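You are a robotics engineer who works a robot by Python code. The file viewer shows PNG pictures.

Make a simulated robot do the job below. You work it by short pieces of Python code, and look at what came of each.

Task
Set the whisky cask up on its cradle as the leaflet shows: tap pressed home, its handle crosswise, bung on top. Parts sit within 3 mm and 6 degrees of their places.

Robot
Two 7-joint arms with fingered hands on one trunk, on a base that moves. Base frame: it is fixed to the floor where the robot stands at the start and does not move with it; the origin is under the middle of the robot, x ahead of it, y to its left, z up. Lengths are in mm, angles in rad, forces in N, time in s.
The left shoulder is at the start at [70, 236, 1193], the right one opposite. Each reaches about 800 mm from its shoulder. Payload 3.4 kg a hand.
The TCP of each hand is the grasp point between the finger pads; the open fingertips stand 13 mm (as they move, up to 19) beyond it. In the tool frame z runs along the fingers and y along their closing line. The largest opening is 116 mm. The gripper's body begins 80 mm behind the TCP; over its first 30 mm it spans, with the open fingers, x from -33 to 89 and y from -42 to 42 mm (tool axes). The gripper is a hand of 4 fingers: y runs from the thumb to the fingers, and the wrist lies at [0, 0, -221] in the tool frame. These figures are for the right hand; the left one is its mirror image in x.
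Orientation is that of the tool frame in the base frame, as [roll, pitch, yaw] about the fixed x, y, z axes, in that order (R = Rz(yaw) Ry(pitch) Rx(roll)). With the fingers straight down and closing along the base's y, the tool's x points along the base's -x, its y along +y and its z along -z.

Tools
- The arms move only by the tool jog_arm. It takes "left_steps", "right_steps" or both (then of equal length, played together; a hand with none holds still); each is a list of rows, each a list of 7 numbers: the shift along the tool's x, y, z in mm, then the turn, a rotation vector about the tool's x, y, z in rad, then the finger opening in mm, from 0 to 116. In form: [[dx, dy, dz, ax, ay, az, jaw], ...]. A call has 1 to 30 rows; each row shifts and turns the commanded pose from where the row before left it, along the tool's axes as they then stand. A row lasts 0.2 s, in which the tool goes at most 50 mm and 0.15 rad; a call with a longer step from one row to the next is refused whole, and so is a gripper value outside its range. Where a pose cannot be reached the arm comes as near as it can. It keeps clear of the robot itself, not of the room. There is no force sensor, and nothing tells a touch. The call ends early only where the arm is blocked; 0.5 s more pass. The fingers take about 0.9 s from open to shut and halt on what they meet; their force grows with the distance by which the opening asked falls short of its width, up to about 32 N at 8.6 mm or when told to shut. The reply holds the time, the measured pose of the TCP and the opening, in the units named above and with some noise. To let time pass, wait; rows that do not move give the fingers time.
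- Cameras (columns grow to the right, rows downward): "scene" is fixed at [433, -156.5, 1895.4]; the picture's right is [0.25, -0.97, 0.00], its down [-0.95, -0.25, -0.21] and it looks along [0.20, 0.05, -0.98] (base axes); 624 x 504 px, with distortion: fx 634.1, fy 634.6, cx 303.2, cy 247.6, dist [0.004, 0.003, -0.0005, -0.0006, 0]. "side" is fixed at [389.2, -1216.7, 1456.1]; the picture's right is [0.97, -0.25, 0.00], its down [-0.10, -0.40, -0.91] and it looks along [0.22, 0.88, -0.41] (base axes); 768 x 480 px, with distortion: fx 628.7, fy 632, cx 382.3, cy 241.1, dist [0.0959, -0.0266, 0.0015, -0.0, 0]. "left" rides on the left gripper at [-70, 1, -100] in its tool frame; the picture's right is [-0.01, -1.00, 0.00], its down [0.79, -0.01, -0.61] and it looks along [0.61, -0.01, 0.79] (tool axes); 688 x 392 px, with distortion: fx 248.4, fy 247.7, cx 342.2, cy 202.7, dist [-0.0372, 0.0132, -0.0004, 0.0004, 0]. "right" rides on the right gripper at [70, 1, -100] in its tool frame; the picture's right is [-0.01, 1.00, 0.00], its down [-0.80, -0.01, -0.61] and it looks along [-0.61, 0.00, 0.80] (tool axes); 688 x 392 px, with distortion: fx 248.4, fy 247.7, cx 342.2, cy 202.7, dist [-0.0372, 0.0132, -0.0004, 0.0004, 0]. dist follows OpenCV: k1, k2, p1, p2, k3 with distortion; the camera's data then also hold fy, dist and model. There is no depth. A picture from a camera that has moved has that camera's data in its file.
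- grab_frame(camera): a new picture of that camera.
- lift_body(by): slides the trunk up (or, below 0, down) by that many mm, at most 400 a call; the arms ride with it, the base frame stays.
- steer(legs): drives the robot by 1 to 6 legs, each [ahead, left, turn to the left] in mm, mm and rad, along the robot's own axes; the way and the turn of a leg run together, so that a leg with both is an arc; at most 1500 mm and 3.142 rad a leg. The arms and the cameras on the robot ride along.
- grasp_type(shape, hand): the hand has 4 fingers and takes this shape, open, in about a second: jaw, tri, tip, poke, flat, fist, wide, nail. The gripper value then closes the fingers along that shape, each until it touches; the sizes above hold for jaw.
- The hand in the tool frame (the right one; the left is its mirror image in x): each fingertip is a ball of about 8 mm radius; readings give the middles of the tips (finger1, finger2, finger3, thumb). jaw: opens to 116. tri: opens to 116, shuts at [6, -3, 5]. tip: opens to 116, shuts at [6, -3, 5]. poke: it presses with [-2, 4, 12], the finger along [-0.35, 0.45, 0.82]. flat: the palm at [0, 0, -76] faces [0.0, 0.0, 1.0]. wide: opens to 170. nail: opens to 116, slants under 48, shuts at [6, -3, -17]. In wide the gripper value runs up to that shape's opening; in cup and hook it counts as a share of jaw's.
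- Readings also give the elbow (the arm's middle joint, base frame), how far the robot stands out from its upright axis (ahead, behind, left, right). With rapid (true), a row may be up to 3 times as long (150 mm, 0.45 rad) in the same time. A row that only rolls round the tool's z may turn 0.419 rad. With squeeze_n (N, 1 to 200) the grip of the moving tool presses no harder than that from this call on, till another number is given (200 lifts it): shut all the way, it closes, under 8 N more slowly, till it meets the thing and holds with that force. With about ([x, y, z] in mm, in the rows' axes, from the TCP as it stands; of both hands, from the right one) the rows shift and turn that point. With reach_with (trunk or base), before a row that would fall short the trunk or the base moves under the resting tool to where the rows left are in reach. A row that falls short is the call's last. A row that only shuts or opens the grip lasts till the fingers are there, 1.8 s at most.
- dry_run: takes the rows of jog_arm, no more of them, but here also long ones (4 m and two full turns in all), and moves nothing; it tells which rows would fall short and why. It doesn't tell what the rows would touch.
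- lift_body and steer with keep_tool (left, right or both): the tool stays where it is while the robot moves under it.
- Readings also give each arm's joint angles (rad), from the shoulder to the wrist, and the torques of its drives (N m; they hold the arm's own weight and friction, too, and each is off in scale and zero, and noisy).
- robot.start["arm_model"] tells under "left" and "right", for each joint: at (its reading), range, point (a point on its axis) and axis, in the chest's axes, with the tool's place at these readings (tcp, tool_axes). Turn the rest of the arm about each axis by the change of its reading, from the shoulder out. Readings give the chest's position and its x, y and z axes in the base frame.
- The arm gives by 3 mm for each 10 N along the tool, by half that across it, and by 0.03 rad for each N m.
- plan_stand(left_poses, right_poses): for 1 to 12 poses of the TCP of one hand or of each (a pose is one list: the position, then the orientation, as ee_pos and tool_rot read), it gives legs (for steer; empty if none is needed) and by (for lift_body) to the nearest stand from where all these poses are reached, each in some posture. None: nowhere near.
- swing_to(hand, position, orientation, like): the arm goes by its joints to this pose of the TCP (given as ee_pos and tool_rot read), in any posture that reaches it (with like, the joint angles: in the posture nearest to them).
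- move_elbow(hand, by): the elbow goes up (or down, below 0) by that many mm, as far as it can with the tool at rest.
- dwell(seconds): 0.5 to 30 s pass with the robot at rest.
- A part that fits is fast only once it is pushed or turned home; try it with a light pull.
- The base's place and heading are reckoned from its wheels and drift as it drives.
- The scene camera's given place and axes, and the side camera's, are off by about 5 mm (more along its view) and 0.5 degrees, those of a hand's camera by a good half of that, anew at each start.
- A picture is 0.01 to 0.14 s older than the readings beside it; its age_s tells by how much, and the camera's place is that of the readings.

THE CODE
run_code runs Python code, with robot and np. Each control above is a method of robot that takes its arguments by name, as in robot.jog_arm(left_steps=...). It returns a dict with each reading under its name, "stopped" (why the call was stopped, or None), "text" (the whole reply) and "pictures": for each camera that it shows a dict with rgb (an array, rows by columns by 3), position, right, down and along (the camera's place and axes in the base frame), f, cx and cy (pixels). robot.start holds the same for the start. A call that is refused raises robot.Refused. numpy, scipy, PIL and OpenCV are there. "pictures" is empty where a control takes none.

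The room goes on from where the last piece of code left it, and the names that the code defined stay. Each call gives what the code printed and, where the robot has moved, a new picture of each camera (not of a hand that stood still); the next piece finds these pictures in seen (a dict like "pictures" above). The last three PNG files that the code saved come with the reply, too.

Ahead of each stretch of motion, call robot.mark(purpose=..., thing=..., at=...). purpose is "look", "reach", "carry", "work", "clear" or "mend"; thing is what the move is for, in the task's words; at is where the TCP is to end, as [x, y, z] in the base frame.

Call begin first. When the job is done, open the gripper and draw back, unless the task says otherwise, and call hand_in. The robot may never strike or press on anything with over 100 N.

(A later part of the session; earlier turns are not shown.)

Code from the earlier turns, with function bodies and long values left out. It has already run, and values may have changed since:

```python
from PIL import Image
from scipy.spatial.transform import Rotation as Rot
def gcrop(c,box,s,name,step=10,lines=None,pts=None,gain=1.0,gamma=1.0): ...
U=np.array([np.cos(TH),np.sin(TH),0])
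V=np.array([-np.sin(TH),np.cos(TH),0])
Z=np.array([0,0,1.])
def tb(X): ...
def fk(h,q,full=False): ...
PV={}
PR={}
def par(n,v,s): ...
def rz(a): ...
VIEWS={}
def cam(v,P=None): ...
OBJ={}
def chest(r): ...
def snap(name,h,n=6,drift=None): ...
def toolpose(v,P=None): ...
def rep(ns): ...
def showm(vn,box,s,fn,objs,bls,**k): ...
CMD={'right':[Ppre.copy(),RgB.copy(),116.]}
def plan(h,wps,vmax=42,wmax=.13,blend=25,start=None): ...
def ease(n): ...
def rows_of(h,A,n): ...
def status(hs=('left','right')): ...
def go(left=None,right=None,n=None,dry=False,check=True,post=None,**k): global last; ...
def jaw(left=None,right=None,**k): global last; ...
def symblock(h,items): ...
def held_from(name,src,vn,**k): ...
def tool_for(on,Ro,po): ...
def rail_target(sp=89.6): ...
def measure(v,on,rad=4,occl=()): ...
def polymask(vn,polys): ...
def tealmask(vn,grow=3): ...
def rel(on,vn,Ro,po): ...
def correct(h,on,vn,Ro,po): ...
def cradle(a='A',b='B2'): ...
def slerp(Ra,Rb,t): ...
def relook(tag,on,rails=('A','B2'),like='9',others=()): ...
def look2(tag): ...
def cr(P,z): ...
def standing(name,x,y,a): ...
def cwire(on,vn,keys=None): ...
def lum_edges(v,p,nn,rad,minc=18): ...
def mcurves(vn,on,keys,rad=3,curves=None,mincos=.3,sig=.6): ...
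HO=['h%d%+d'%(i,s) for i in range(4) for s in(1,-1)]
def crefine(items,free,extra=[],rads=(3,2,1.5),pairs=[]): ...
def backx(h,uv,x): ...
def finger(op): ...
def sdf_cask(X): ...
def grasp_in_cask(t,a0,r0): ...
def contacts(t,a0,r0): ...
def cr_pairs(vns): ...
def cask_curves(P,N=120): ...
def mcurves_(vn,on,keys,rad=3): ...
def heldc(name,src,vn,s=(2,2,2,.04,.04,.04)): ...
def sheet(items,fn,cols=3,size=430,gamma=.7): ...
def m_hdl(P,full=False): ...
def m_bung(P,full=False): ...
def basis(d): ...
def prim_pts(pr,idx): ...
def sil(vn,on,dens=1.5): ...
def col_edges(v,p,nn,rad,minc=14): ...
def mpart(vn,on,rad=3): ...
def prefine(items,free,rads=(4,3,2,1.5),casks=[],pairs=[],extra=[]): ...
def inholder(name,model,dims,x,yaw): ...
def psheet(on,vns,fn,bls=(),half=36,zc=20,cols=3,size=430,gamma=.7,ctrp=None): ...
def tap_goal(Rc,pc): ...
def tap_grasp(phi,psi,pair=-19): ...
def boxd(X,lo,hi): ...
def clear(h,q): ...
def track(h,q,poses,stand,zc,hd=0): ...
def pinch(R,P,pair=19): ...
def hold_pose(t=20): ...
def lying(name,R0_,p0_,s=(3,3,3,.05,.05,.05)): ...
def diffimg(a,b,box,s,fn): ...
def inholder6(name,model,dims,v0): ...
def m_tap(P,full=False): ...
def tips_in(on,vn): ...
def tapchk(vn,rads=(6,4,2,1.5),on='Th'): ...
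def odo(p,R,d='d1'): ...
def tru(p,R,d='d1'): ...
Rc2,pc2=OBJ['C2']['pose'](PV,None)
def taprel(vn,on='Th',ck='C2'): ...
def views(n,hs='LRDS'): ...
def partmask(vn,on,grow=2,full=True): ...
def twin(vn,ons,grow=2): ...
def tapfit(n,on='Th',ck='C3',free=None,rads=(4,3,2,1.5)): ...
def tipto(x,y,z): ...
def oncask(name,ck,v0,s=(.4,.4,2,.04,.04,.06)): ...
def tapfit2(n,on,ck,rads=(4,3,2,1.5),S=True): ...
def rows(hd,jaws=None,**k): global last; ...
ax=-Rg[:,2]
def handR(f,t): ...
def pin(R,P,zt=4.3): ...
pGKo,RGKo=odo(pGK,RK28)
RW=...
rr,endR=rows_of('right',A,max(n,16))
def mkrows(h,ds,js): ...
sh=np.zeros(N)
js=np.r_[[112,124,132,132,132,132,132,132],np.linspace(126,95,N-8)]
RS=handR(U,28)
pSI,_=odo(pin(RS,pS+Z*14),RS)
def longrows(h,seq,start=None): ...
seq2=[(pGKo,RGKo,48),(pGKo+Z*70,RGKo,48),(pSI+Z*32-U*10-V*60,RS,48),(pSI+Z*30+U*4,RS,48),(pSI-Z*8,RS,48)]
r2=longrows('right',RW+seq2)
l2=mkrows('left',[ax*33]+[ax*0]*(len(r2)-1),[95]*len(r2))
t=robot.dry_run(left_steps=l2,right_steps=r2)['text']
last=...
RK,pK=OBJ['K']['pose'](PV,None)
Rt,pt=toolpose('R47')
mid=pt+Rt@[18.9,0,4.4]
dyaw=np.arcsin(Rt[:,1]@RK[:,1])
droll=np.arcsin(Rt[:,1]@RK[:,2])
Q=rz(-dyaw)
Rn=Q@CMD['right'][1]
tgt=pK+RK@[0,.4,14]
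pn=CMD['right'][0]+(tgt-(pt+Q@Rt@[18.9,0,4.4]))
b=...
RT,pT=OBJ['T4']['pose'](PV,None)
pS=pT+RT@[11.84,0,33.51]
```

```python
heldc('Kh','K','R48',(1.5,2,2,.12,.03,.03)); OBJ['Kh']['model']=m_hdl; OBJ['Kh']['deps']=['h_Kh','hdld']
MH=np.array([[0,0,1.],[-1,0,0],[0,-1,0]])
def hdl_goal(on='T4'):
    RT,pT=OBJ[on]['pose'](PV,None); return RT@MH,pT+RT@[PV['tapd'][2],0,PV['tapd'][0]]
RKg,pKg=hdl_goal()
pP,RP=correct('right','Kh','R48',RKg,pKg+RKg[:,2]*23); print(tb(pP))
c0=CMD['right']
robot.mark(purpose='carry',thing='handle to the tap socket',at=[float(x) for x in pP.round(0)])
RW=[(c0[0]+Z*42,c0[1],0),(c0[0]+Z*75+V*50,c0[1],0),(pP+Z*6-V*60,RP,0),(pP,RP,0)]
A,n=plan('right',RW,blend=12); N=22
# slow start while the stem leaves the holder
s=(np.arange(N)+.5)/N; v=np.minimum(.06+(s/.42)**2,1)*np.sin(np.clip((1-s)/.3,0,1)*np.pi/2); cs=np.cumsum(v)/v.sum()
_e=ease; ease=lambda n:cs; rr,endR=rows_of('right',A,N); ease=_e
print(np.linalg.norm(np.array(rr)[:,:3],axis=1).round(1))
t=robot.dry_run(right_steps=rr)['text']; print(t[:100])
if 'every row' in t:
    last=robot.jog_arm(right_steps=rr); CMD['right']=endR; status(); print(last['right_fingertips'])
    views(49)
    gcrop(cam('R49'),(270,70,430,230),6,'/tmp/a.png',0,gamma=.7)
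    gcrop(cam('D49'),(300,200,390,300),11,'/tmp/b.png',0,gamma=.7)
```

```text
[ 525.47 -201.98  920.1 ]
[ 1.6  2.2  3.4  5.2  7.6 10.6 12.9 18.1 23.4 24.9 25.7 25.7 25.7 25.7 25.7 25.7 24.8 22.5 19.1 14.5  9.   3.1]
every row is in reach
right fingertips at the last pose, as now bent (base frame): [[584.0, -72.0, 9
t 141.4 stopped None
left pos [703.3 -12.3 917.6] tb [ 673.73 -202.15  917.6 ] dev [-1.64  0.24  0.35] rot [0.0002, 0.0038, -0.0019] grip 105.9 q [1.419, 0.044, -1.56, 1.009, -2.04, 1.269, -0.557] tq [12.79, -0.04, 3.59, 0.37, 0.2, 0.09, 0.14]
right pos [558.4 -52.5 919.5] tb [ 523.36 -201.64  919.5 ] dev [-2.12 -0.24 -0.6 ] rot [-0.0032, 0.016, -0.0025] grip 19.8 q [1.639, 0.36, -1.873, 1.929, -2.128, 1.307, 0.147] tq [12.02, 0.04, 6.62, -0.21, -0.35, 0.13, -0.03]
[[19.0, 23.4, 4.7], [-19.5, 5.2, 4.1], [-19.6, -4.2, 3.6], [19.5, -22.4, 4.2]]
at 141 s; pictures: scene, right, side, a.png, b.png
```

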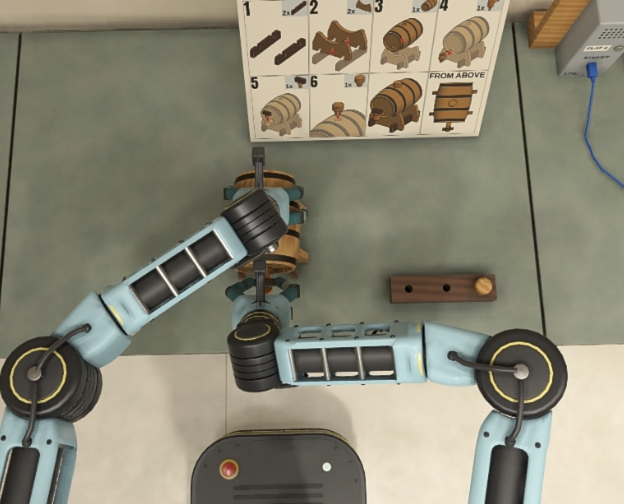

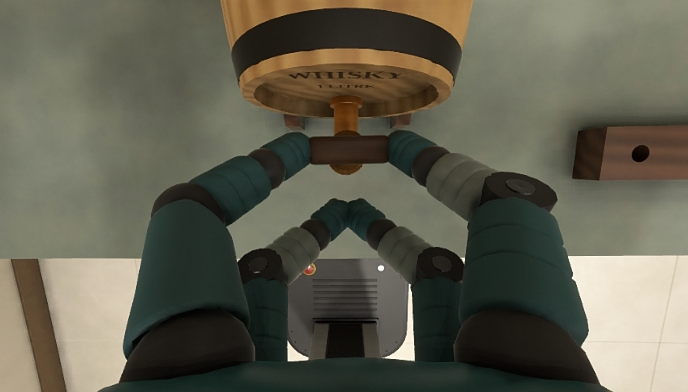

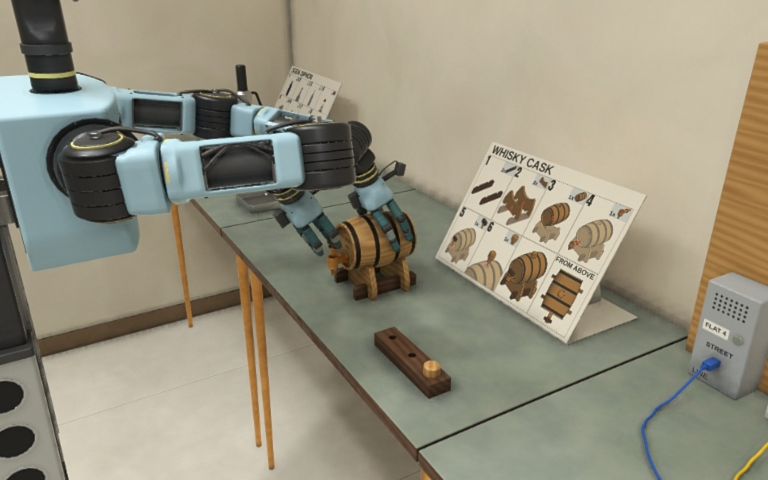

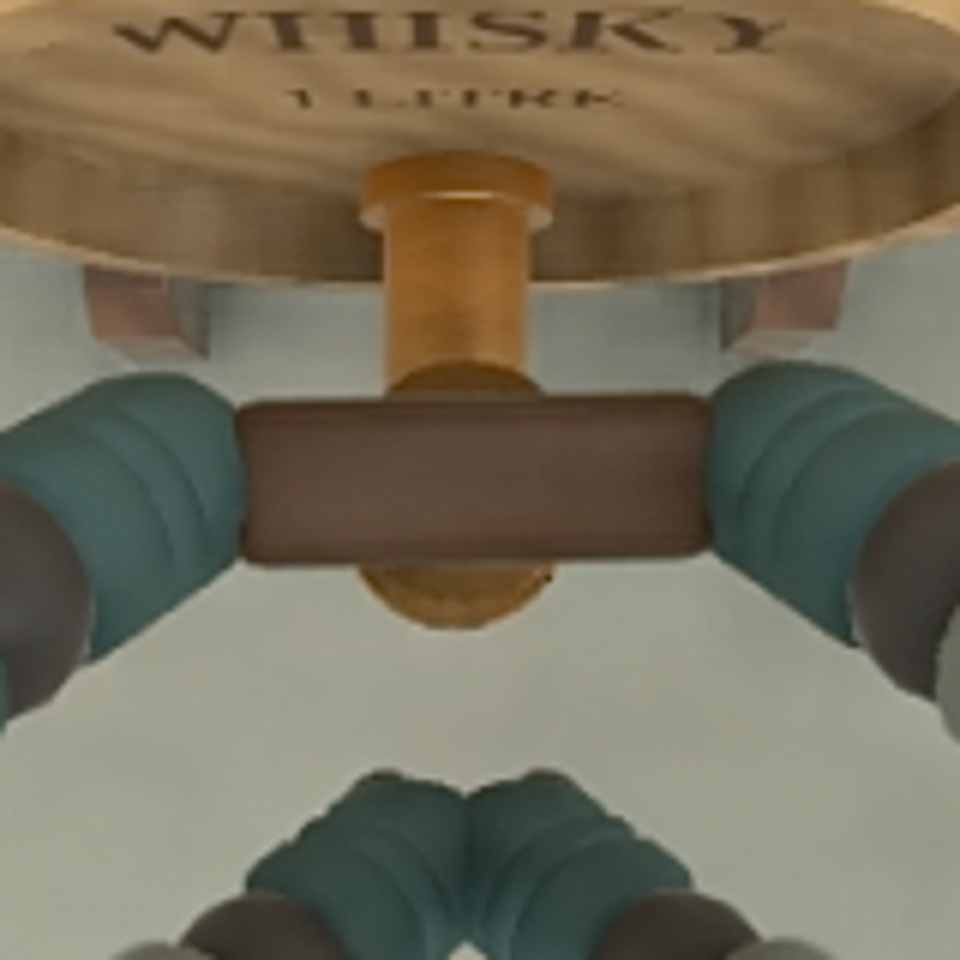

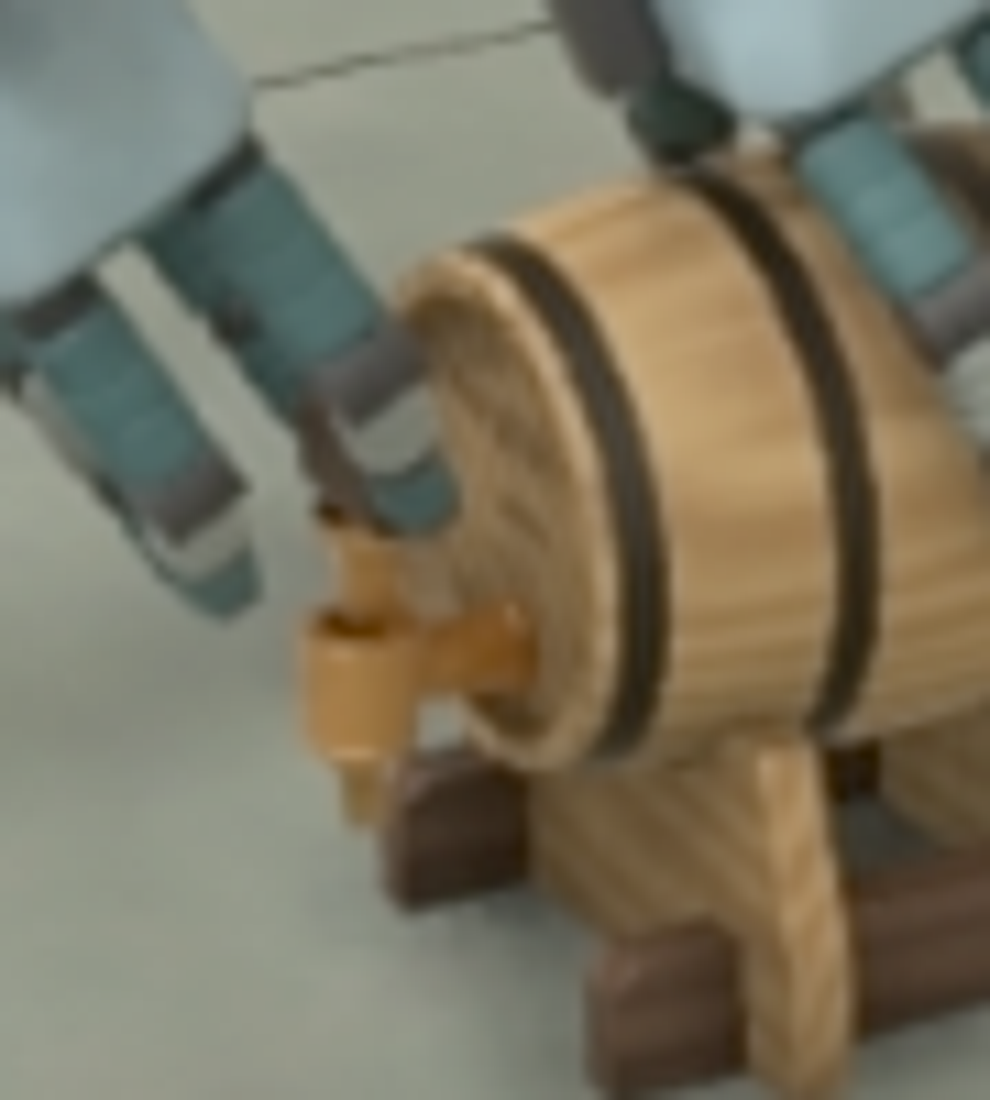

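```python
par('stem',[5.7,15,4.6,18],[.3,2,.4,2]); OBJ['Kh']['model']=lambda P:m_hdl(P,True); OBJ['Kh']['deps']=['h_Kh','hdld','stem']
VIEWS['R49k']=dict(VIEWS['R49']); VIEWS['R49k']['mask']=VIEWS['R49']['mask'].copy(); polymask('R49k',[[(325,166),(368,166),(368,182),(325,182)]])
VIEWS['D49k']=dict(VIEWS['D49']); VIEWS['D49k']['mask']=VIEWS['D49']['mask'].copy(); polymask('D49k',[[(326,230),(345,230),(345,250),(336,250),(332,244),(326,237)]])
b=prefine([('R49k','Kh')],['h_Kh'],rads=(5,3,2,1.5)); rep(['h_Kh'])
twin('R49',['Kh'],2); twin('D49',['Kh'],0); VIEWS['R49y']=dict(VIEWS['R49x']); VIEWS['R49y']['mask']=VIEWS['R49x']['mask']|partmask('R49','T4',2)
polymask('D49x',[[(250,120),(410,120),(410,205),(345,213),(338,240),(250,240)]])
b=prefine([('R49k','Kh'),('D49k','Kh'),('R49x','T4'),('D49x','T4')],['h_Kh','stem','n_R49','n_L49','p_C4','p_T4'],rads=(3,2,1.5),casks=[('R49y','C4',HO+['rim']),('L49','C4',HO+['bung']),('D49x','C4',HO),('S48x','C4',HO)]); rep(['h_Kh','stem','n_R49','p_C4','p_T4'])
def hrel(vn,on='Kh',T='T4'):
    Rg,pg=hdl_goal(T); R,p=OBJ[on]['pose'](PV,VIEWS[vn]); print('collar rel (right,fwd,up)',(Rg.T@(p-pg)).round(2),'tip',(Rg.T@(p-R[:,2]*PV['stem'][3]-pg)).round(2),'rot',Rot.from_matrix(Rg.T@R).as_rotvec().round(3).tolist()); return Rg,pg
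hrel('R49'); print(tips_in('Kh','R49'))
psheet('Kh',['R49k','D49k'],'/tmp/a.png',b,half=34,zc=0,size=700,cols=2)
psheet('T4',['R49x','D49x'],'/tmp/b.png',b,half=34,zc=20,size=700,cols=2)
```

```text
R49k/Kh:91,0.14
h_Kh [0.3748, -0.0835, -2.7501, -0.0024, -0.0001, 0.0178] [0.206, 0.118, 0.764, 0.006, 0.029, 0.003]
R49k/Kh:88,0.11 D49k/Kh:26,0.18 R49x/T4:102,0.23 D49x/T4:68,0.19 R49y/C4:71,0.21 L49/C4:158,0.15 D49x/C4:323,0.19 S48x/C4:127,0.15
h_Kh [0.4412, 0.0393, -3.4115, 0.0031, -0.0036, 0.0179] [0.171, 0.112, 0.6, 0.006, 0.027, 0.003]
stem [5.6937, 14.8364, 4.657, 20.135] [0.266, 1.808, 0.398, 1.485]
n_R49 [0.0743, 0.1461, -0.1832, -0.0004, 0.0009, -0.0003] [0.112, 0.228, 0.228, 0.001, 0.001, 0.001]
p_C4 [-0.6954, 0.5783, -0.2551, -0.0, 0.0008, -0.0003] [0.196, 0.203, 0.113, 0.001, 0.001, 0.002]
p_T4 [-0.0075, 0.0424, 0.4645, 0.0019, -0.0164, -0.0197] [0.095, 0.081, 0.114, 0.003, 0.004, 0.006]
collar rel (right,fwd,up) [ 0.38  1.9  20.34] tip [0.46 2.06 0.21] rot [0.008, -0.004, 0.02]
[[ 22.66   0.96  16.25]
 [  4.1  -33.4   -0.73]
 [ -5.31 -33.63  -0.31]
 [-23.14   1.62  17.01]]
at 141 s; pictures: a.png, b.png
```

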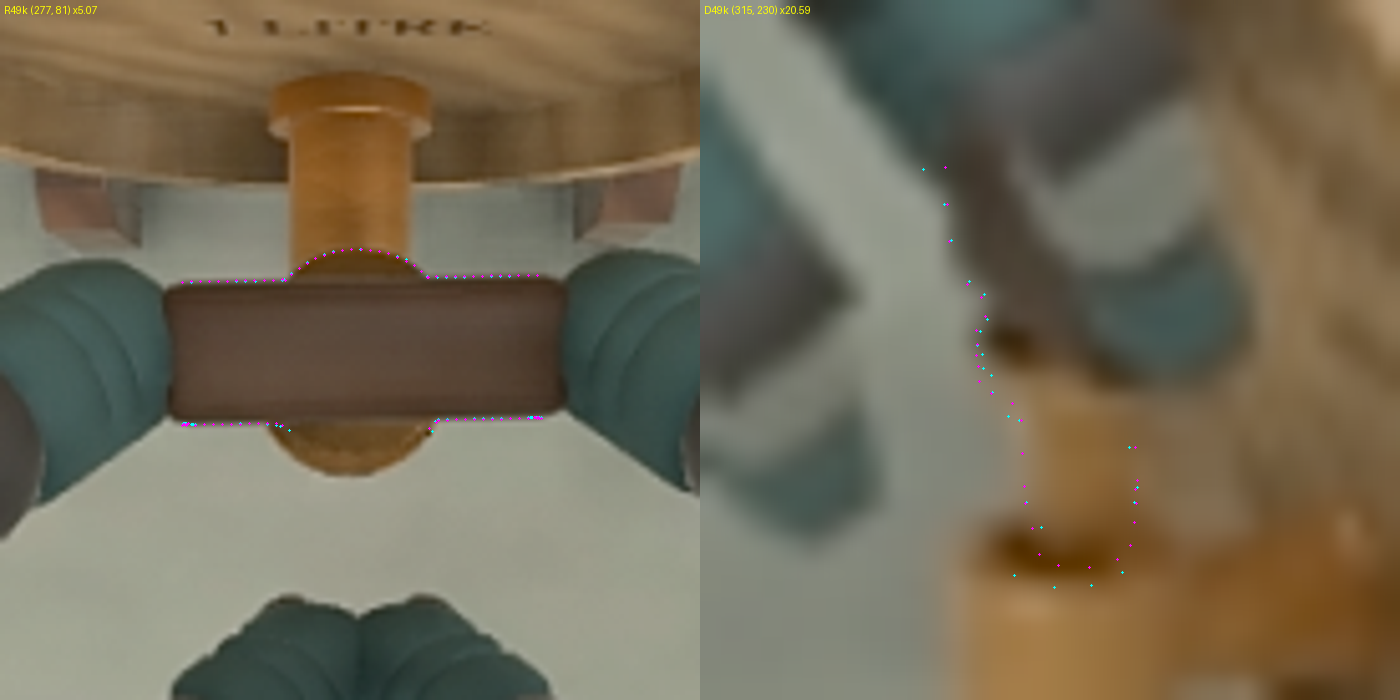

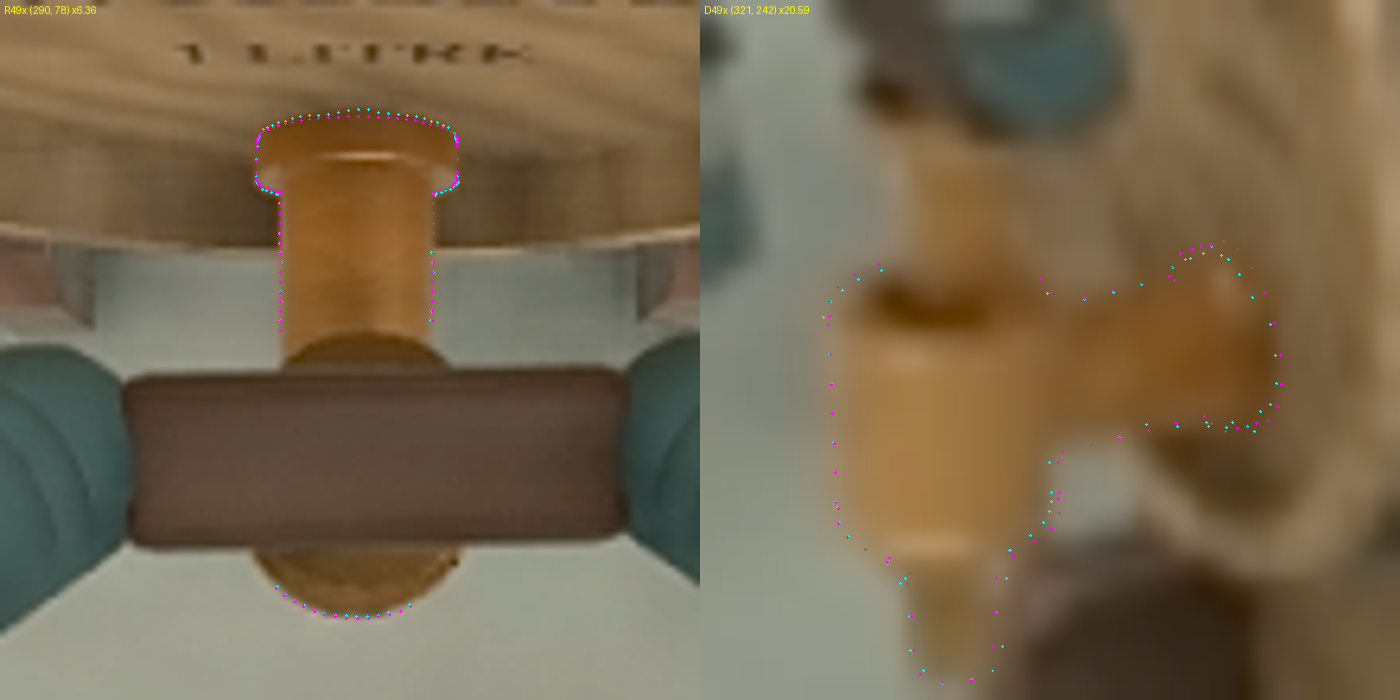

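```python
PV['stem'][:]=[5.7,14.5,4.6,17.5]
Rg,pg=hrel('R49')
p1,R1=correct('right','Kh','R49',Rg,pg+Rg@[0,-.2,19.5]); p2,R2=correct('right','Kh','R49',Rg,pg+Rg@[0,-.1,3])
robot.mark(purpose='carry',thing='handle into the tap socket',at=[float(x) for x in p2.round(0)])
go(right=[(p1,R1,0),(p2,R2,0)],n=9,blend=1.5)
print(last['right_fingertips'],last['left_joint torques'])
views(50)
def hfit(n,T='T4',ck='C4',rads=(3,2,1.5),on='Kh'):
    R_,D_,S_,L_=['%s%d'%(a,n) for a in 'RDSL']
    for v in(R_,D_): VIEWS[v+'k']=dict(VIEWS[v]); VIEWS[v+'k']['mask']=VIEWS[v]['mask'].copy()
    polymask(R_+'k',[[(325,166),(368,166),(368,182),(325,182)]])
    prefine([(R_+'k',on)],['h_'+on],rads=(5,3,2))
    twin(R_,[on],2); twin(D_,[on],0); VIEWS[R_+'y']=dict(VIEWS[R_+'x']); VIEWS[R_+'y']['mask']=VIEWS[R_+'x']['mask']|partmask(R_,T,2)
    polymask(D_+'x',[[(250,120),(410,120),(410,205),(345,213),(338,250),(250,250)]])
    return prefine([(R_+'k',on),(R_+'x',T),(D_+'x',T)],['h_'+on,'n_'+R_,'n_'+L_,'p_'+ck],rads=rads,casks=[(R_+'y',ck,HO+['rim']),(L_,ck,HO+['bung']),(D_+'x',ck,HO)])
OBJ['Kh']['model']=m_hdl; PR['h_Kh']=(PV['h_Kh'].copy(),np.array([1,1,3,.05,.01,.02]))
b=hfit(50); rep(['h_Kh','n_R50','p_C4']); hrel('R50'); print(tips_in('Kh','R50'))
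psheet('Kh',['R50k','D50k'],'/tmp/a.png',b,half=34,zc=0,size=700,cols=2)
```

```text
collar rel (right,fwd,up) [ 0.38  1.9  20.34] tip [0.45 2.04 2.84] rot [0.008, -0.004, 0.02]
t 143.8 stopped None
right pos [558.  -49.8 903.4] tb [ 523.71 -198.94  903.4 ] dev [-0.67  1.89  0.51] rot [-0.0063, 0.015, -0.0009] grip 19.8 q [1.606, 0.339, -1.892, 1.902, -2.157, 1.3, 0.176] tq [11.01, -0.08, 6.69, 0.18, -0.49, -0.14, 0.05]
[[19.0, 23.4, 4.7], [-19.5, 5.2, 4.1], [-19.6, -4.2, 3.6], [18.9, -21.5, 3.2]] [12.69, 0.05, 3.78, 0.51, 0.26, 0.07, 0.13]
R50k/Kh:76,0.13
R50k/Kh:74,0.09 R50x/T4:115,0.10 D50x/T4:62,0.15 R50y/C4:39,0.15 L50/C4:160,0.15 D50x/C4:320,0.19
h_Kh [0.4524, 0.5323, -3.7657, 0.029, -0.0034, 0.0188] [0.216, 0.2, 1.1, 0.01, 0.01, 0.003]
n_R50 [-1.0264, 0.0046, 0.0074, -0.0001, 0.0002, -0.0004] [0.121, 0.302, 0.23, 0.001, 0.001, 0.001]
p_C4 [-0.9875, 1.0619, -0.6031, -0.0015, 0.0024, -0.0016] [0.209, 0.266, 0.16, 0.001, 0.001, 0.002]
collar rel (right,fwd,up) [-0.22  0.77  3.87] tip [ -0.12   1.29 -13.63] rot [0.03, -0.005, 0.002]
[[ 22.64   0.88  16.59]
 [  4.05 -33.9    0.5 ]
 [ -5.35 -34.1    0.93]
 [-22.26   0.61  17.97]]
at 144 s; pictures: scene, right, side, a.png
```

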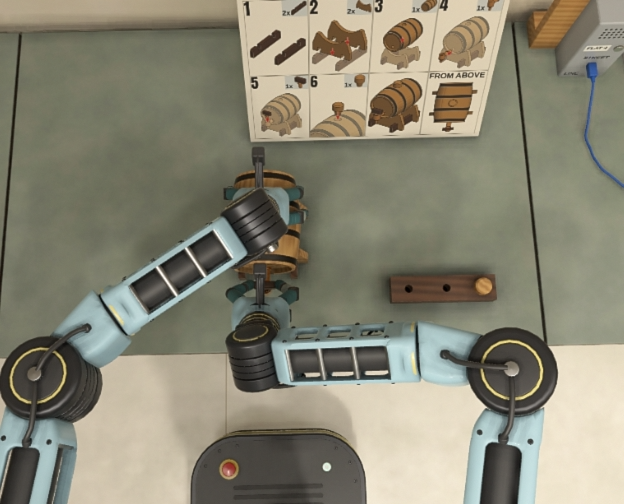

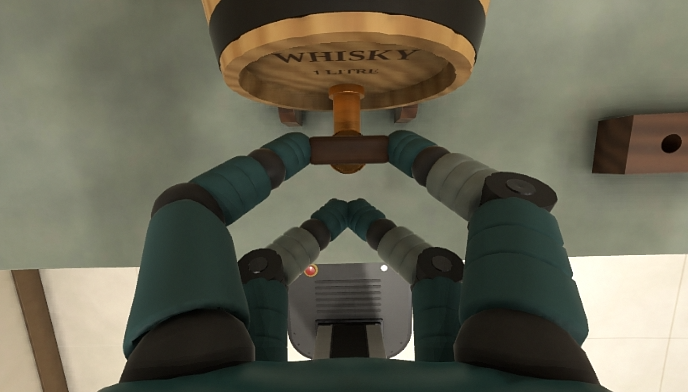

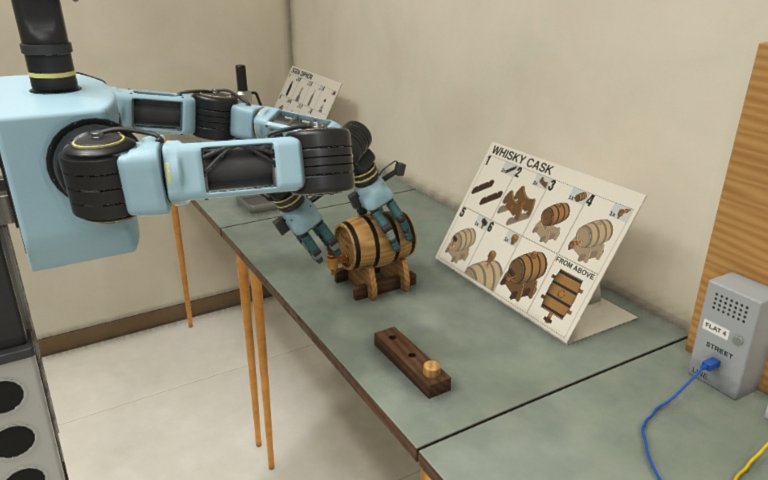

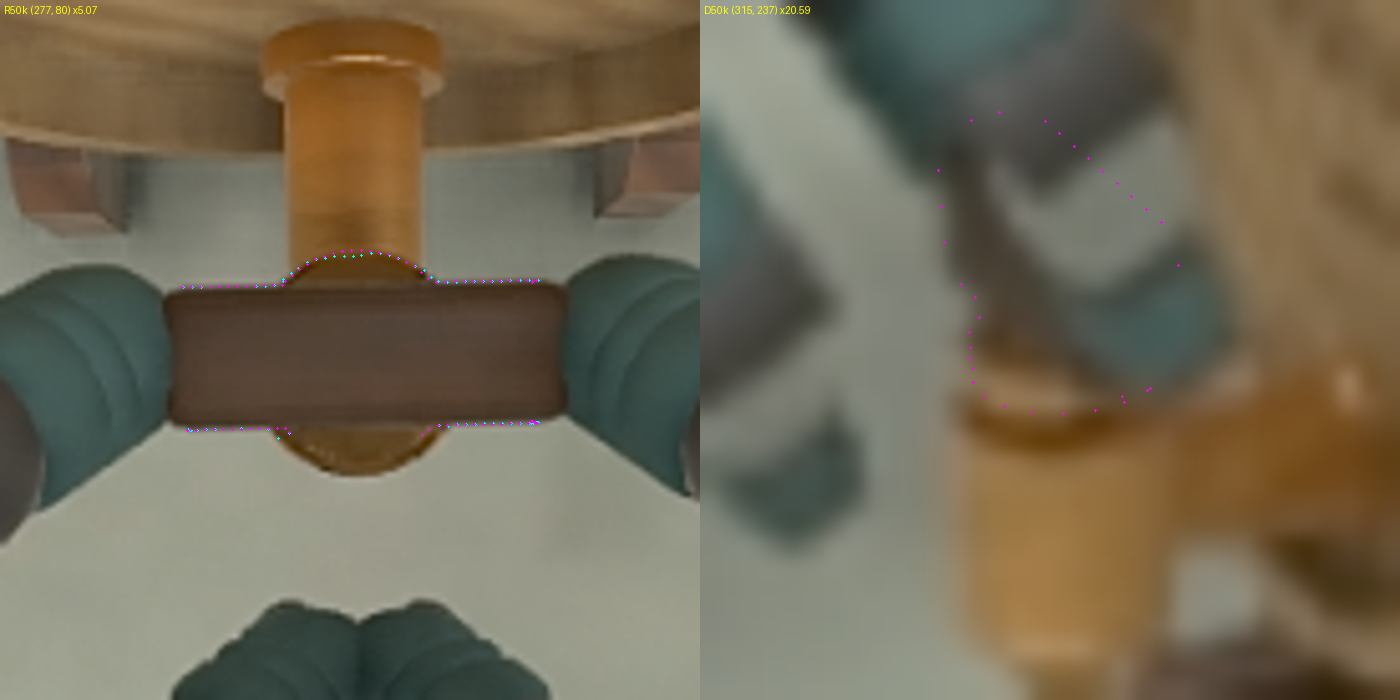

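```python
CL0=CMD['left'][0].copy(); CR0=CMD['right'][0].copy(); tqa=np.array(last['right_joint torques']); tql=np.array(last['left_joint torques'])
robot.mark(purpose='work',thing='press the handle home',at=[float(x) for x in (CR0-Z*4).round(0)])
rows({'right':[-Z*a-V*b for a,b in zip([1.5,2,2,1.8,1.4,.8],[.3,.3,0,0,0,0])],'left':[-Z*a for a in [.5,1,1,.7,.3,0]]})
print(last['right_fingertips'],np.array(last['right_joint torques'])-tqa,np.array(last['left_joint torques'])-tql)
views(51)
b=hfit(51); rep(['h_Kh','n_R51','p_C4']); hrel('R51'); print(tips_in('Kh','R51'))
psheet('Kh',['R51k','D51k'],'/tmp/a.png',b,half=34,zc=0,size=700,cols=2)
```

```text
t 145.7 stopped None
right pos [555.8 -52.2 898.5] tb [ 520.94 -200.65  898.5 ] dev [-3.03  0.07  5.11] rot [-0.0033, 0.0034, 0.0011] grip 20.0 q [1.593, 0.333, -1.902, 1.895, -2.18, 1.293, 0.185] tq [6.62, -0.68, 2.55, 0.61, 1.2, -0.22, 0.08]
left pos [702.9 -12.2 917.8] tb [ 673.37 -201.95  917.8 ] dev [-2.04  0.34  4.05] rot [0.0021, 0.0002, -0.0015] grip 105.9 q [1.417, 0.04, -1.562, 0.998, -2.042, 1.264, -0.562] tq [7.96, 0.19, 1.29, -0.43, 0.73, 0.78, 0.03]
[[19.3, 22.6, 3.7], [-19.5, 5.2, 4.1], [-19.6, -4.2, 3.6], [19.2, -22.7, 3.6]] [-4.39 -0.6  -4.14  0.43  1.69 -0.08  0.03] [-4.73  0.14 -2.49 -0.94  0.47  0.71 -0.1 ]
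R51k/Kh:113,0.12
R51k/Kh:101,0.10 R51x/T4:122,0.17 D51x/T4:62,0.17 R51y/C4:28,0.18 L51/C4:158,0.23 D51x/C4:323,0.19
h_Kh [0.2366, 1.4819, -2.4685, 0.0722, -0.0033, 0.0179] [0.177, 0.172, 0.986, 0.008, 0.01, 0.003]
n_R51 [0.0071, 0.2038, 0.1032, -0.0003, 0.0001, -0.0005] [0.119, 0.301, 0.221, 0.001, 0.001, 0.001]
p_C4 [-0.5441, 0.8988, -0.0896, 0.0013, -0.0038, -0.0013] [0.21, 0.265, 0.16, 0.001, 0.001, 0.002]
collar rel (right,fwd,up) [-0.2   1.23  0.68] tip [ -0.11   2.58 -16.77] rot [0.078, -0.005, 0.0]
[[ 22.04   0.47  16.34]
 [  4.28 -34.88   0.74]
 [ -5.12 -35.08   1.17]
 [-23.26   0.76  16.46]]
at 146 s; pictures: scene, right, side, a.png
```

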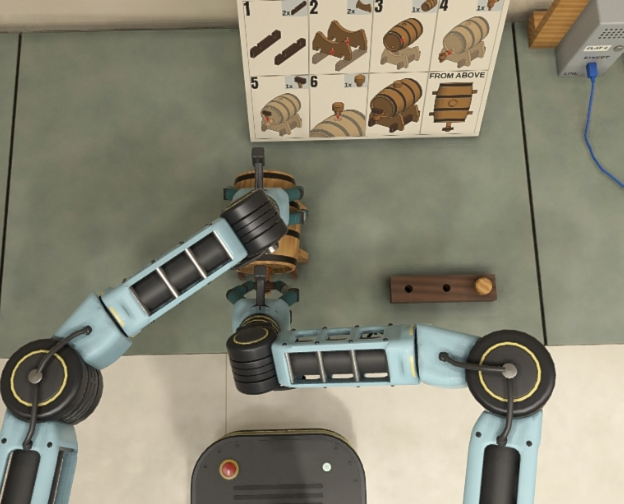

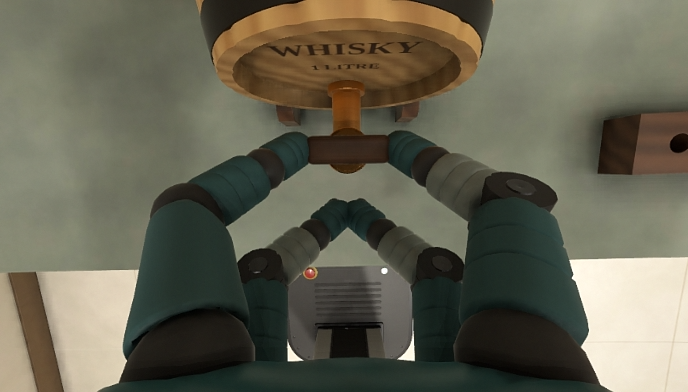

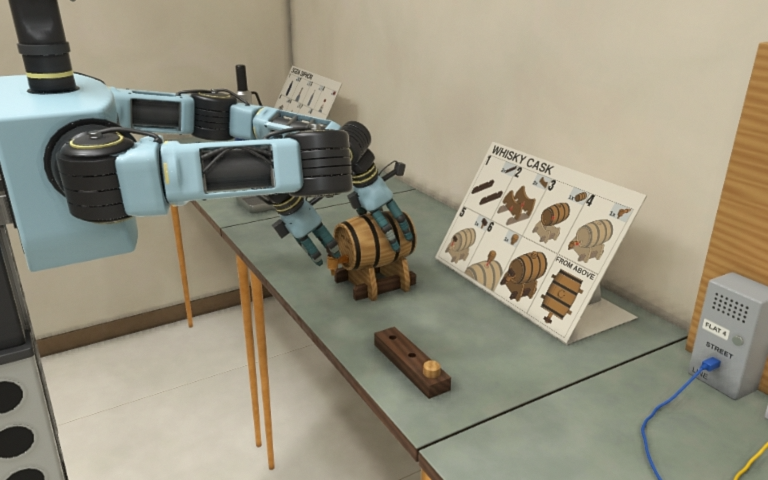

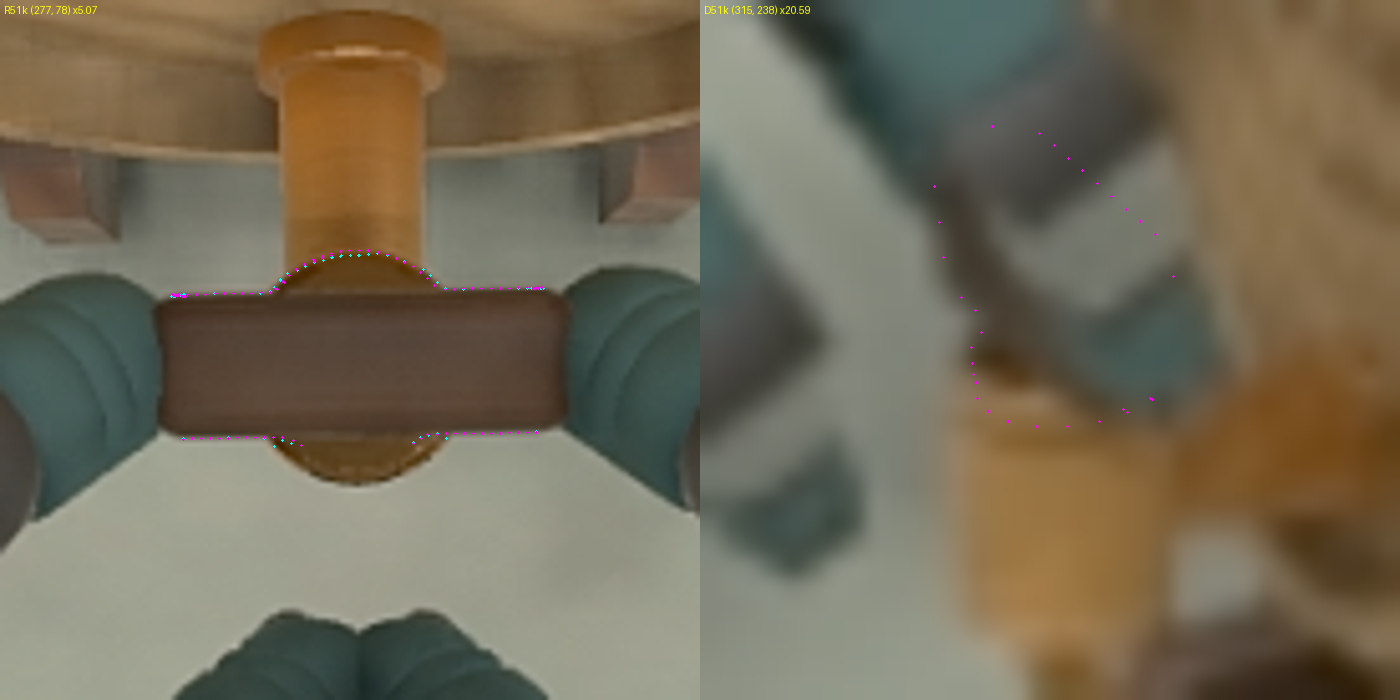

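```python
robot.mark(purpose='work',thing='try the handle with a light pull',at=[float(x) for x in (CR0-Z*2).round(0)])
rows({'right':[Z*a for a in [1.2,2,2,1.8,1.3,.7]],'left':[Z*a for a in [.3,.9,1.1,.8,.4,0]]})
print(last['right_fingertips'],np.array(last['right_joint torques'])-tqa,np.array(last['left_joint torques'])-tql)
views(52)
b=hfit(52); rep(['h_Kh','n_R52','p_C4']); hrel('R52'); print(tips_in('Kh','R52'))
W=Image.new('RGB',(1500,1100))
for i,n in enumerate((50,51,52)):
    W.paste(gcrop(cam('D%d'%n),(318,236,350,278),15.6,'/tmp/t.jpg',0,gamma=.7),(i*500,0)); W.paste(gcrop(cam('R%d'%n),(297,80,397,180),5,'/tmp/t.jpg',0,gamma=.7),(i*500,600))
W.save('/tmp/a.png')
```

```text
t 147.5 stopped None
right pos [555.5 -51.6 902.7] tb [ 520.81 -199.99  902.7 ] dev [-3.33  0.67  0.31] rot [-0.0069, 0.0138, -0.0033] grip 20.0 q [1.602, 0.34, -1.892, 1.906, -2.161, 1.302, 0.18] tq [11.65, -0.9, 6.59, 0.1, -0.4, 0.05, 0.02]
left pos [703.1 -12.1 917.7] tb [ 673.59 -201.91  917.7 ] dev [-1.84  0.44  0.45] rot [0.0004, 0.0029, -0.0019] grip 105.9 q [1.419, 0.047, -1.562, 1.012, -2.04, 1.269, -0.555] tq [13.24, 0.96, 3.44, -0.16, -0.06, 0.31, 0.07]
[[19.3, 22.6, 3.7], [-19.5, 5.2, 4.1], [-19.6, -4.2, 3.6], [19.2, -22.7, 3.6]] [ 0.64 -0.82 -0.1  -0.08  0.09  0.19 -0.03] [ 0.55  0.91 -0.34 -0.67 -0.32  0.24 -0.06]
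R52k/Kh:139,0.08
R52k/Kh:138,0.08 R52x/T4:117,0.18 D52x/T4:63,0.19 R52y/C4:39,0.15 L52/C4:158,0.15 D52x/C4:321,0.18
h_Kh [0.0741, 1.6326, -3.5429, 0.0868, -0.0017, 0.0163] [0.145, 0.117, 0.852, 0.005, 0.01, 0.002]
n_R52 [0.2431, 0.3274, 0.1039, -0.0002, 0.0002, -0.0004] [0.12, 0.302, 0.227, 0.001, 0.001, 0.001]
p_C4 [-0.653, 0.8306, -0.2245, 0.0009, 0.0015, 0.0007] [0.209, 0.265, 0.16, 0.001, 0.001, 0.002]
collar rel (right,fwd,up) [-0.22  0.93  3.16] tip [ -0.18   2.44 -14.28] rot [0.087, -0.002, -0.002]
[[ 22.18   0.68  17.44]
 [  4.5  -34.92   2.34]
 [ -4.91 -35.13   2.76]
 [-23.12   0.91  17.5 ]]
at 148 s; pictures: scene, right, side, a.png
```

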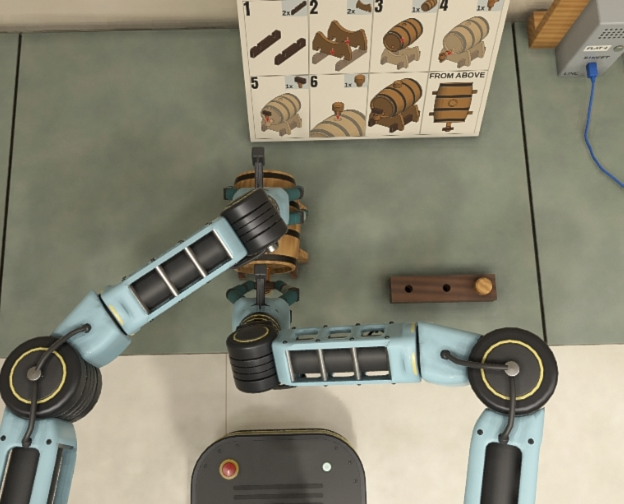

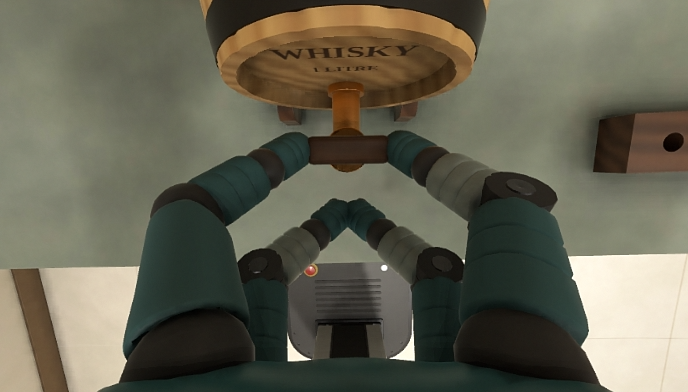

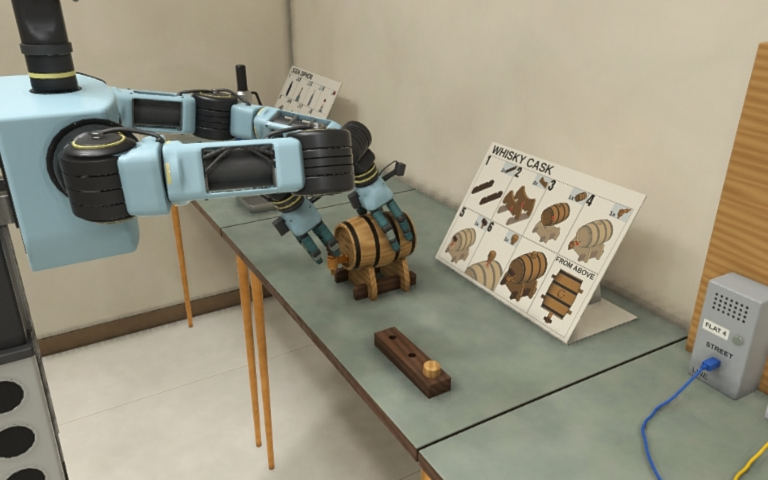

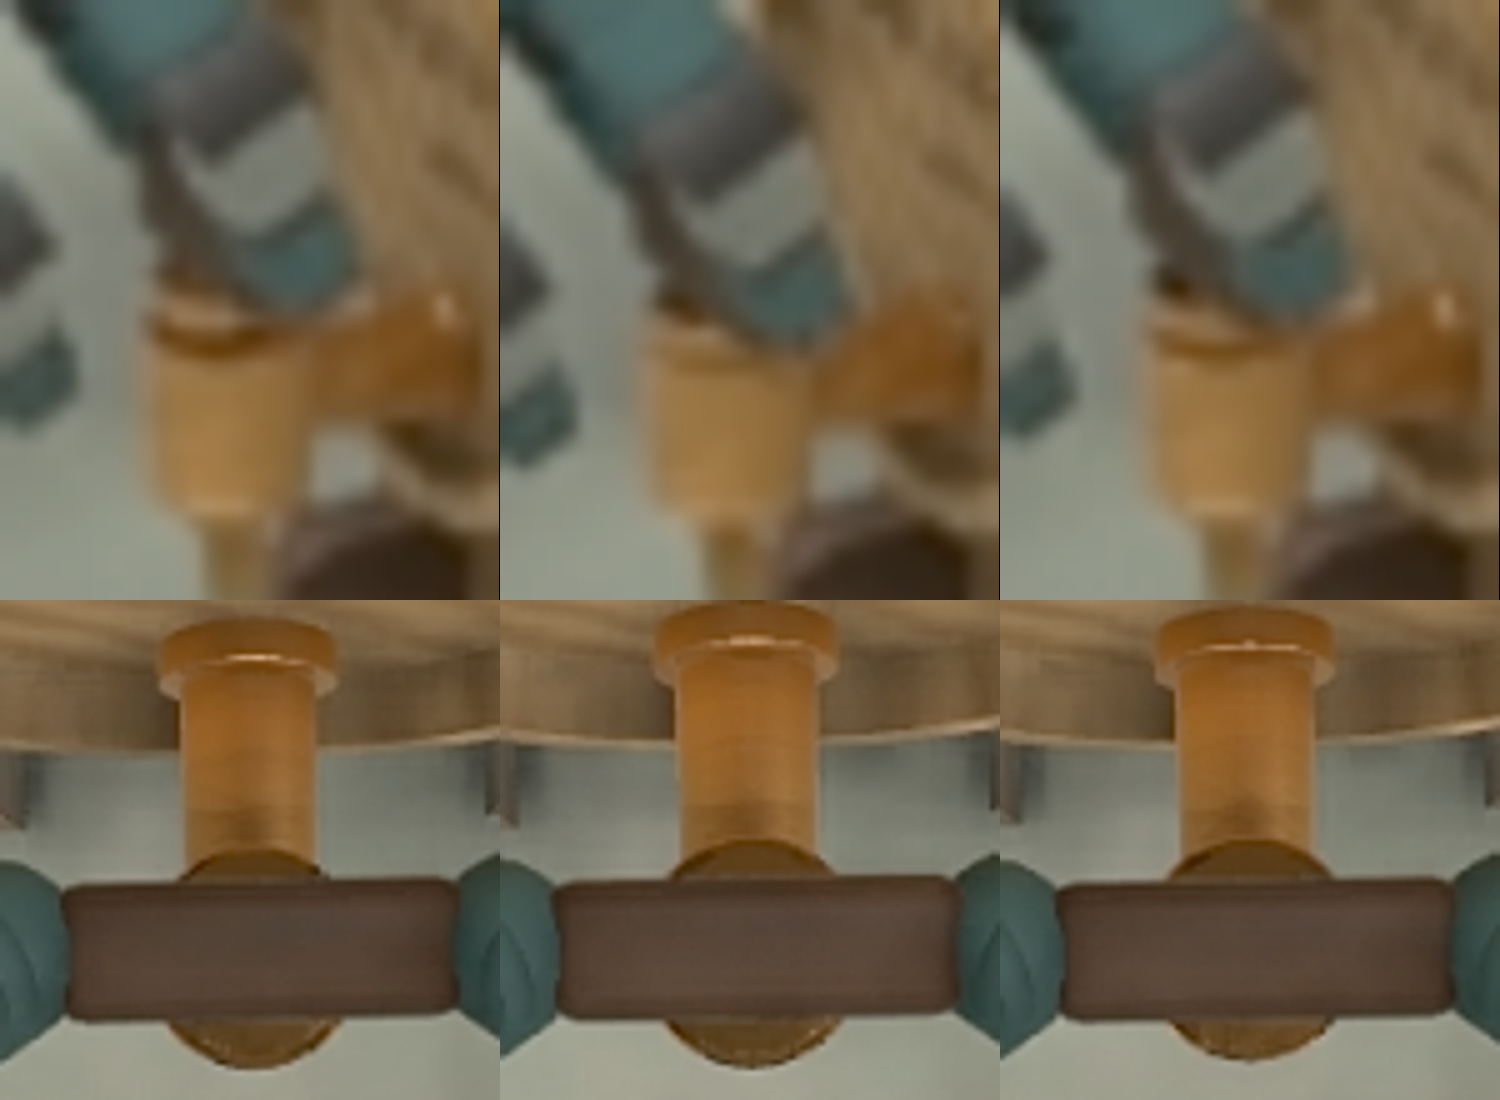

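```python
def force(h,q,dt,off=(18.8,0,4.3)):
    q=np.array(q); c,C=chest(last); f=lambda q:(lambda P,R:C@(P+R@np.array(off)))(*fk(h,q))
    J=np.array([(f(q+e*1e-4)-f(q))/1e-4 for e in np.eye(7)])/1000
    w=1/np.array([.5,.5,.3,.4,.12,.12,.05]); F=np.linalg.lstsq(J*w[:,None],np.array(dt)*w,rcond=None)[0]; return np.array([F@U,F@V,F@Z]).round(1)
t0=np.array([10.08,-1.17,5.62,1.08,-0.54,0.41,0.04])
print('tap 1',force('right',[1.456,0.185,-2.168,1.974,-2.854,1.559,0.609],np.array([14.23,0.85,7.29,-4.25,-2.1,0.78,-0.07])-t0))
print('tap 2',force('right',[1.459,0.188,-2.166,1.972,-2.848,1.553,0.604],np.array([18.74,3.56,8.89,-7.34,-3.52,1.39,-0.13])-t0))
print('tap pull',force('right',[1.464,0.199,-2.161,1.936,-2.85,1.511,0.583],[-2.87,-1.83,-0.96,2.36,0.82,-0.61,0.04]))
print('handle',force('right',[1.593,0.333,-1.902,1.895,-2.18,1.293,0.185],[-4.39,-0.6,-4.14,0.43,1.69,-0.08,0.03]))
print('handle pull',force('right',[1.593,0.333,-1.902,1.895,-2.18,1.293,0.185],[0.64,-0.82,-0.1,-0.08,0.09,0.19,-0.03]))
print('left',force('left',[1.417,0.04,-1.562,0.998,-2.042,1.264,-0.562],[-4.73,0.14,-2.49,-0.94,0.47,0.71,-0.1],(0,0,4)))
# leaflet steps 4-6 once more
W=Image.new('RGB',(1500,620))
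W.paste(gcrop(cam('S37'),(435,0,510,75),6.6,'/tmp/t.jpg',0),(0,0)); W.paste(gcrop(cam('S37'),(248,72,378,142),7.6,'/tmp/t.jpg',0),(500,0)); W.save('/tmp/a.png')
```

```text
tap 1 [15.9  3.  -1.4]
tap 2 [26.4  4.   0.5]
tap pull [-6.8  0.2 -1.5]
handle [ -1.9  -0.8 -10.4]
handle pull [-0.9 -0.6  1. ]
left [-0.5  1.2 -8.2]
at 148 s; pictures: a.png
```

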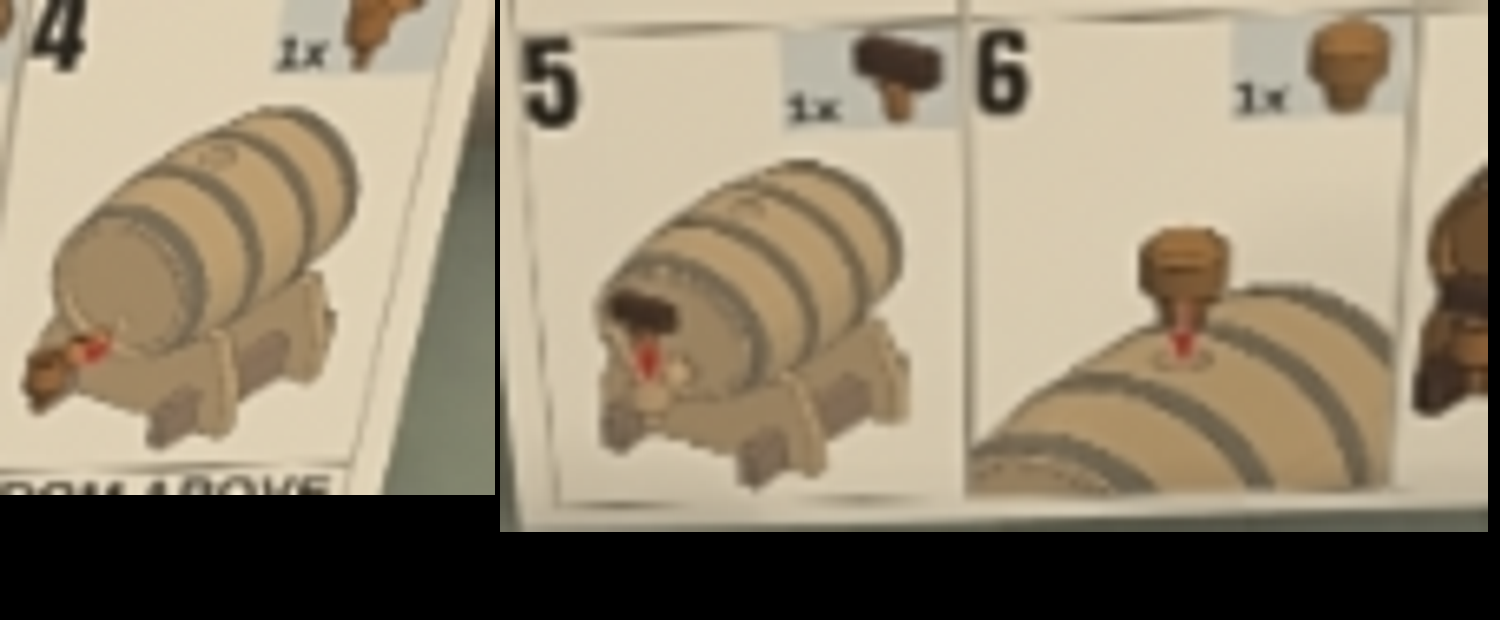

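```python
CR1=CMD['right'][0].copy()
robot.mark(purpose='work',thing='press the handle home',at=[float(x) for x in (CR1-Z*3).round(0)])
dz=np.array([1.5,2.3,2.6,2.6,2.4,2,1.1]); du=np.array([.6,.5,.6,.6,.6,.5,.3]); dl=np.array([.3,1.2,1.7,1.7,1.5,1.1,.5])
rows({'right':[-Z*a+U*b for a,b in zip(dz,du)],'left':[-Z*a for a in dl]})
print(last['right_fingertips'],force('right',last['right_joint angles'],np.array(last['right_joint torques'])-tqa),force('left',last['left_joint angles'],np.array(last['left_joint torques'])-tql,(0,0,4)))
views(53)
b=hfit(53); rep(['h_Kh','n_R53','p_C4']); hrel('R53'); print(tips_in('Kh','R53'))
def trio(ns):
    W=Image.new('RGB',(500*len(ns),1100))
    for i,n in enumerate(ns):
        W.paste(gcrop(cam('D%d'%n),(318,236,350,278),15.6,'/tmp/t.jpg',0,gamma=.7),(i*500,0)); W.paste(gcrop(cam('R%d'%n),(297,80,397,180),5,'/tmp/t.jpg',0,gamma=.7),(i*500,600))
    W.save('/tmp/a.png')
trio((51,52,53))
```

```text
t 149.4 stopped None
right pos [558.8 -52.  891.4] tb [ 523.88 -201.27  891.4 ] dev [-3.59 -0.74  3.51] rot [-0.0024, 0.0067, -0.0019] grip 20.3 q [1.58, 0.332, -1.909, 1.876, -2.19, 1.278, 0.178] tq [8.59, -0.59, 4.55, -0.37, 0.35, -0.31, -0.04]
left pos [703.1 -12.4 917.3] tb [ 673.51 -202.2   917.3 ] dev [-1.84  0.14  8.05] rot [0.0001, 0.0007, -0.0043] grip 106.0 q [1.415, 0.035, -1.56, 0.984, -2.039, 1.258, -0.574] tq [2.68, -0.82, -0.66, -0.1, 1.54, 0.89, 0.17]
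[[18.8, 21.9, 4.5], [-19.5, 5.2, 4.1], [-19.6, -4.2, 3.6], [19.3, -22.8, 4.1]] [ 0.5  0.4 -6.8] [ -0.5  -0.7 -17.2]
R53k/Kh:75,0.07
R53k/Kh:74,0.07 R53x/T4:128,0.13 D53x/T4:62,0.20 R53y/C4:23,0.26 L53/C4:156,0.19 D53x/C4:324,0.18
h_Kh [-0.3024, -0.3889, 2.7785, 0.0134, -0.0035, 0.0088] [0.221, 0.176, 0.973, 0.009, 0.01, 0.003]
n_R53 [-0.9007, 0.23, 0.5463, -0.0003, 0.0002, -0.0002] [0.118, 0.3, 0.214, 0.001, 0.001, 0.001]
p_C4 [-0.9369, 0.9122, -0.3786, -0.0029, 0.0008, -0.0008] [0.211, 0.265, 0.16, 0.001, 0.001, 0.002]
collar rel (right,fwd,up) [ 0.03  1.15 -0.8 ] tip [  0.09   1.52 -18.29] rot [0.021, -0.003, -0.005]
[[ 21.87   1.41  10.13]
 [  5.13 -33.03  -6.59]
 [ -4.27 -33.34  -6.17]
 [-22.83   1.69  10.8 ]]
at 149 s; pictures: scene, right, side, a.png
```

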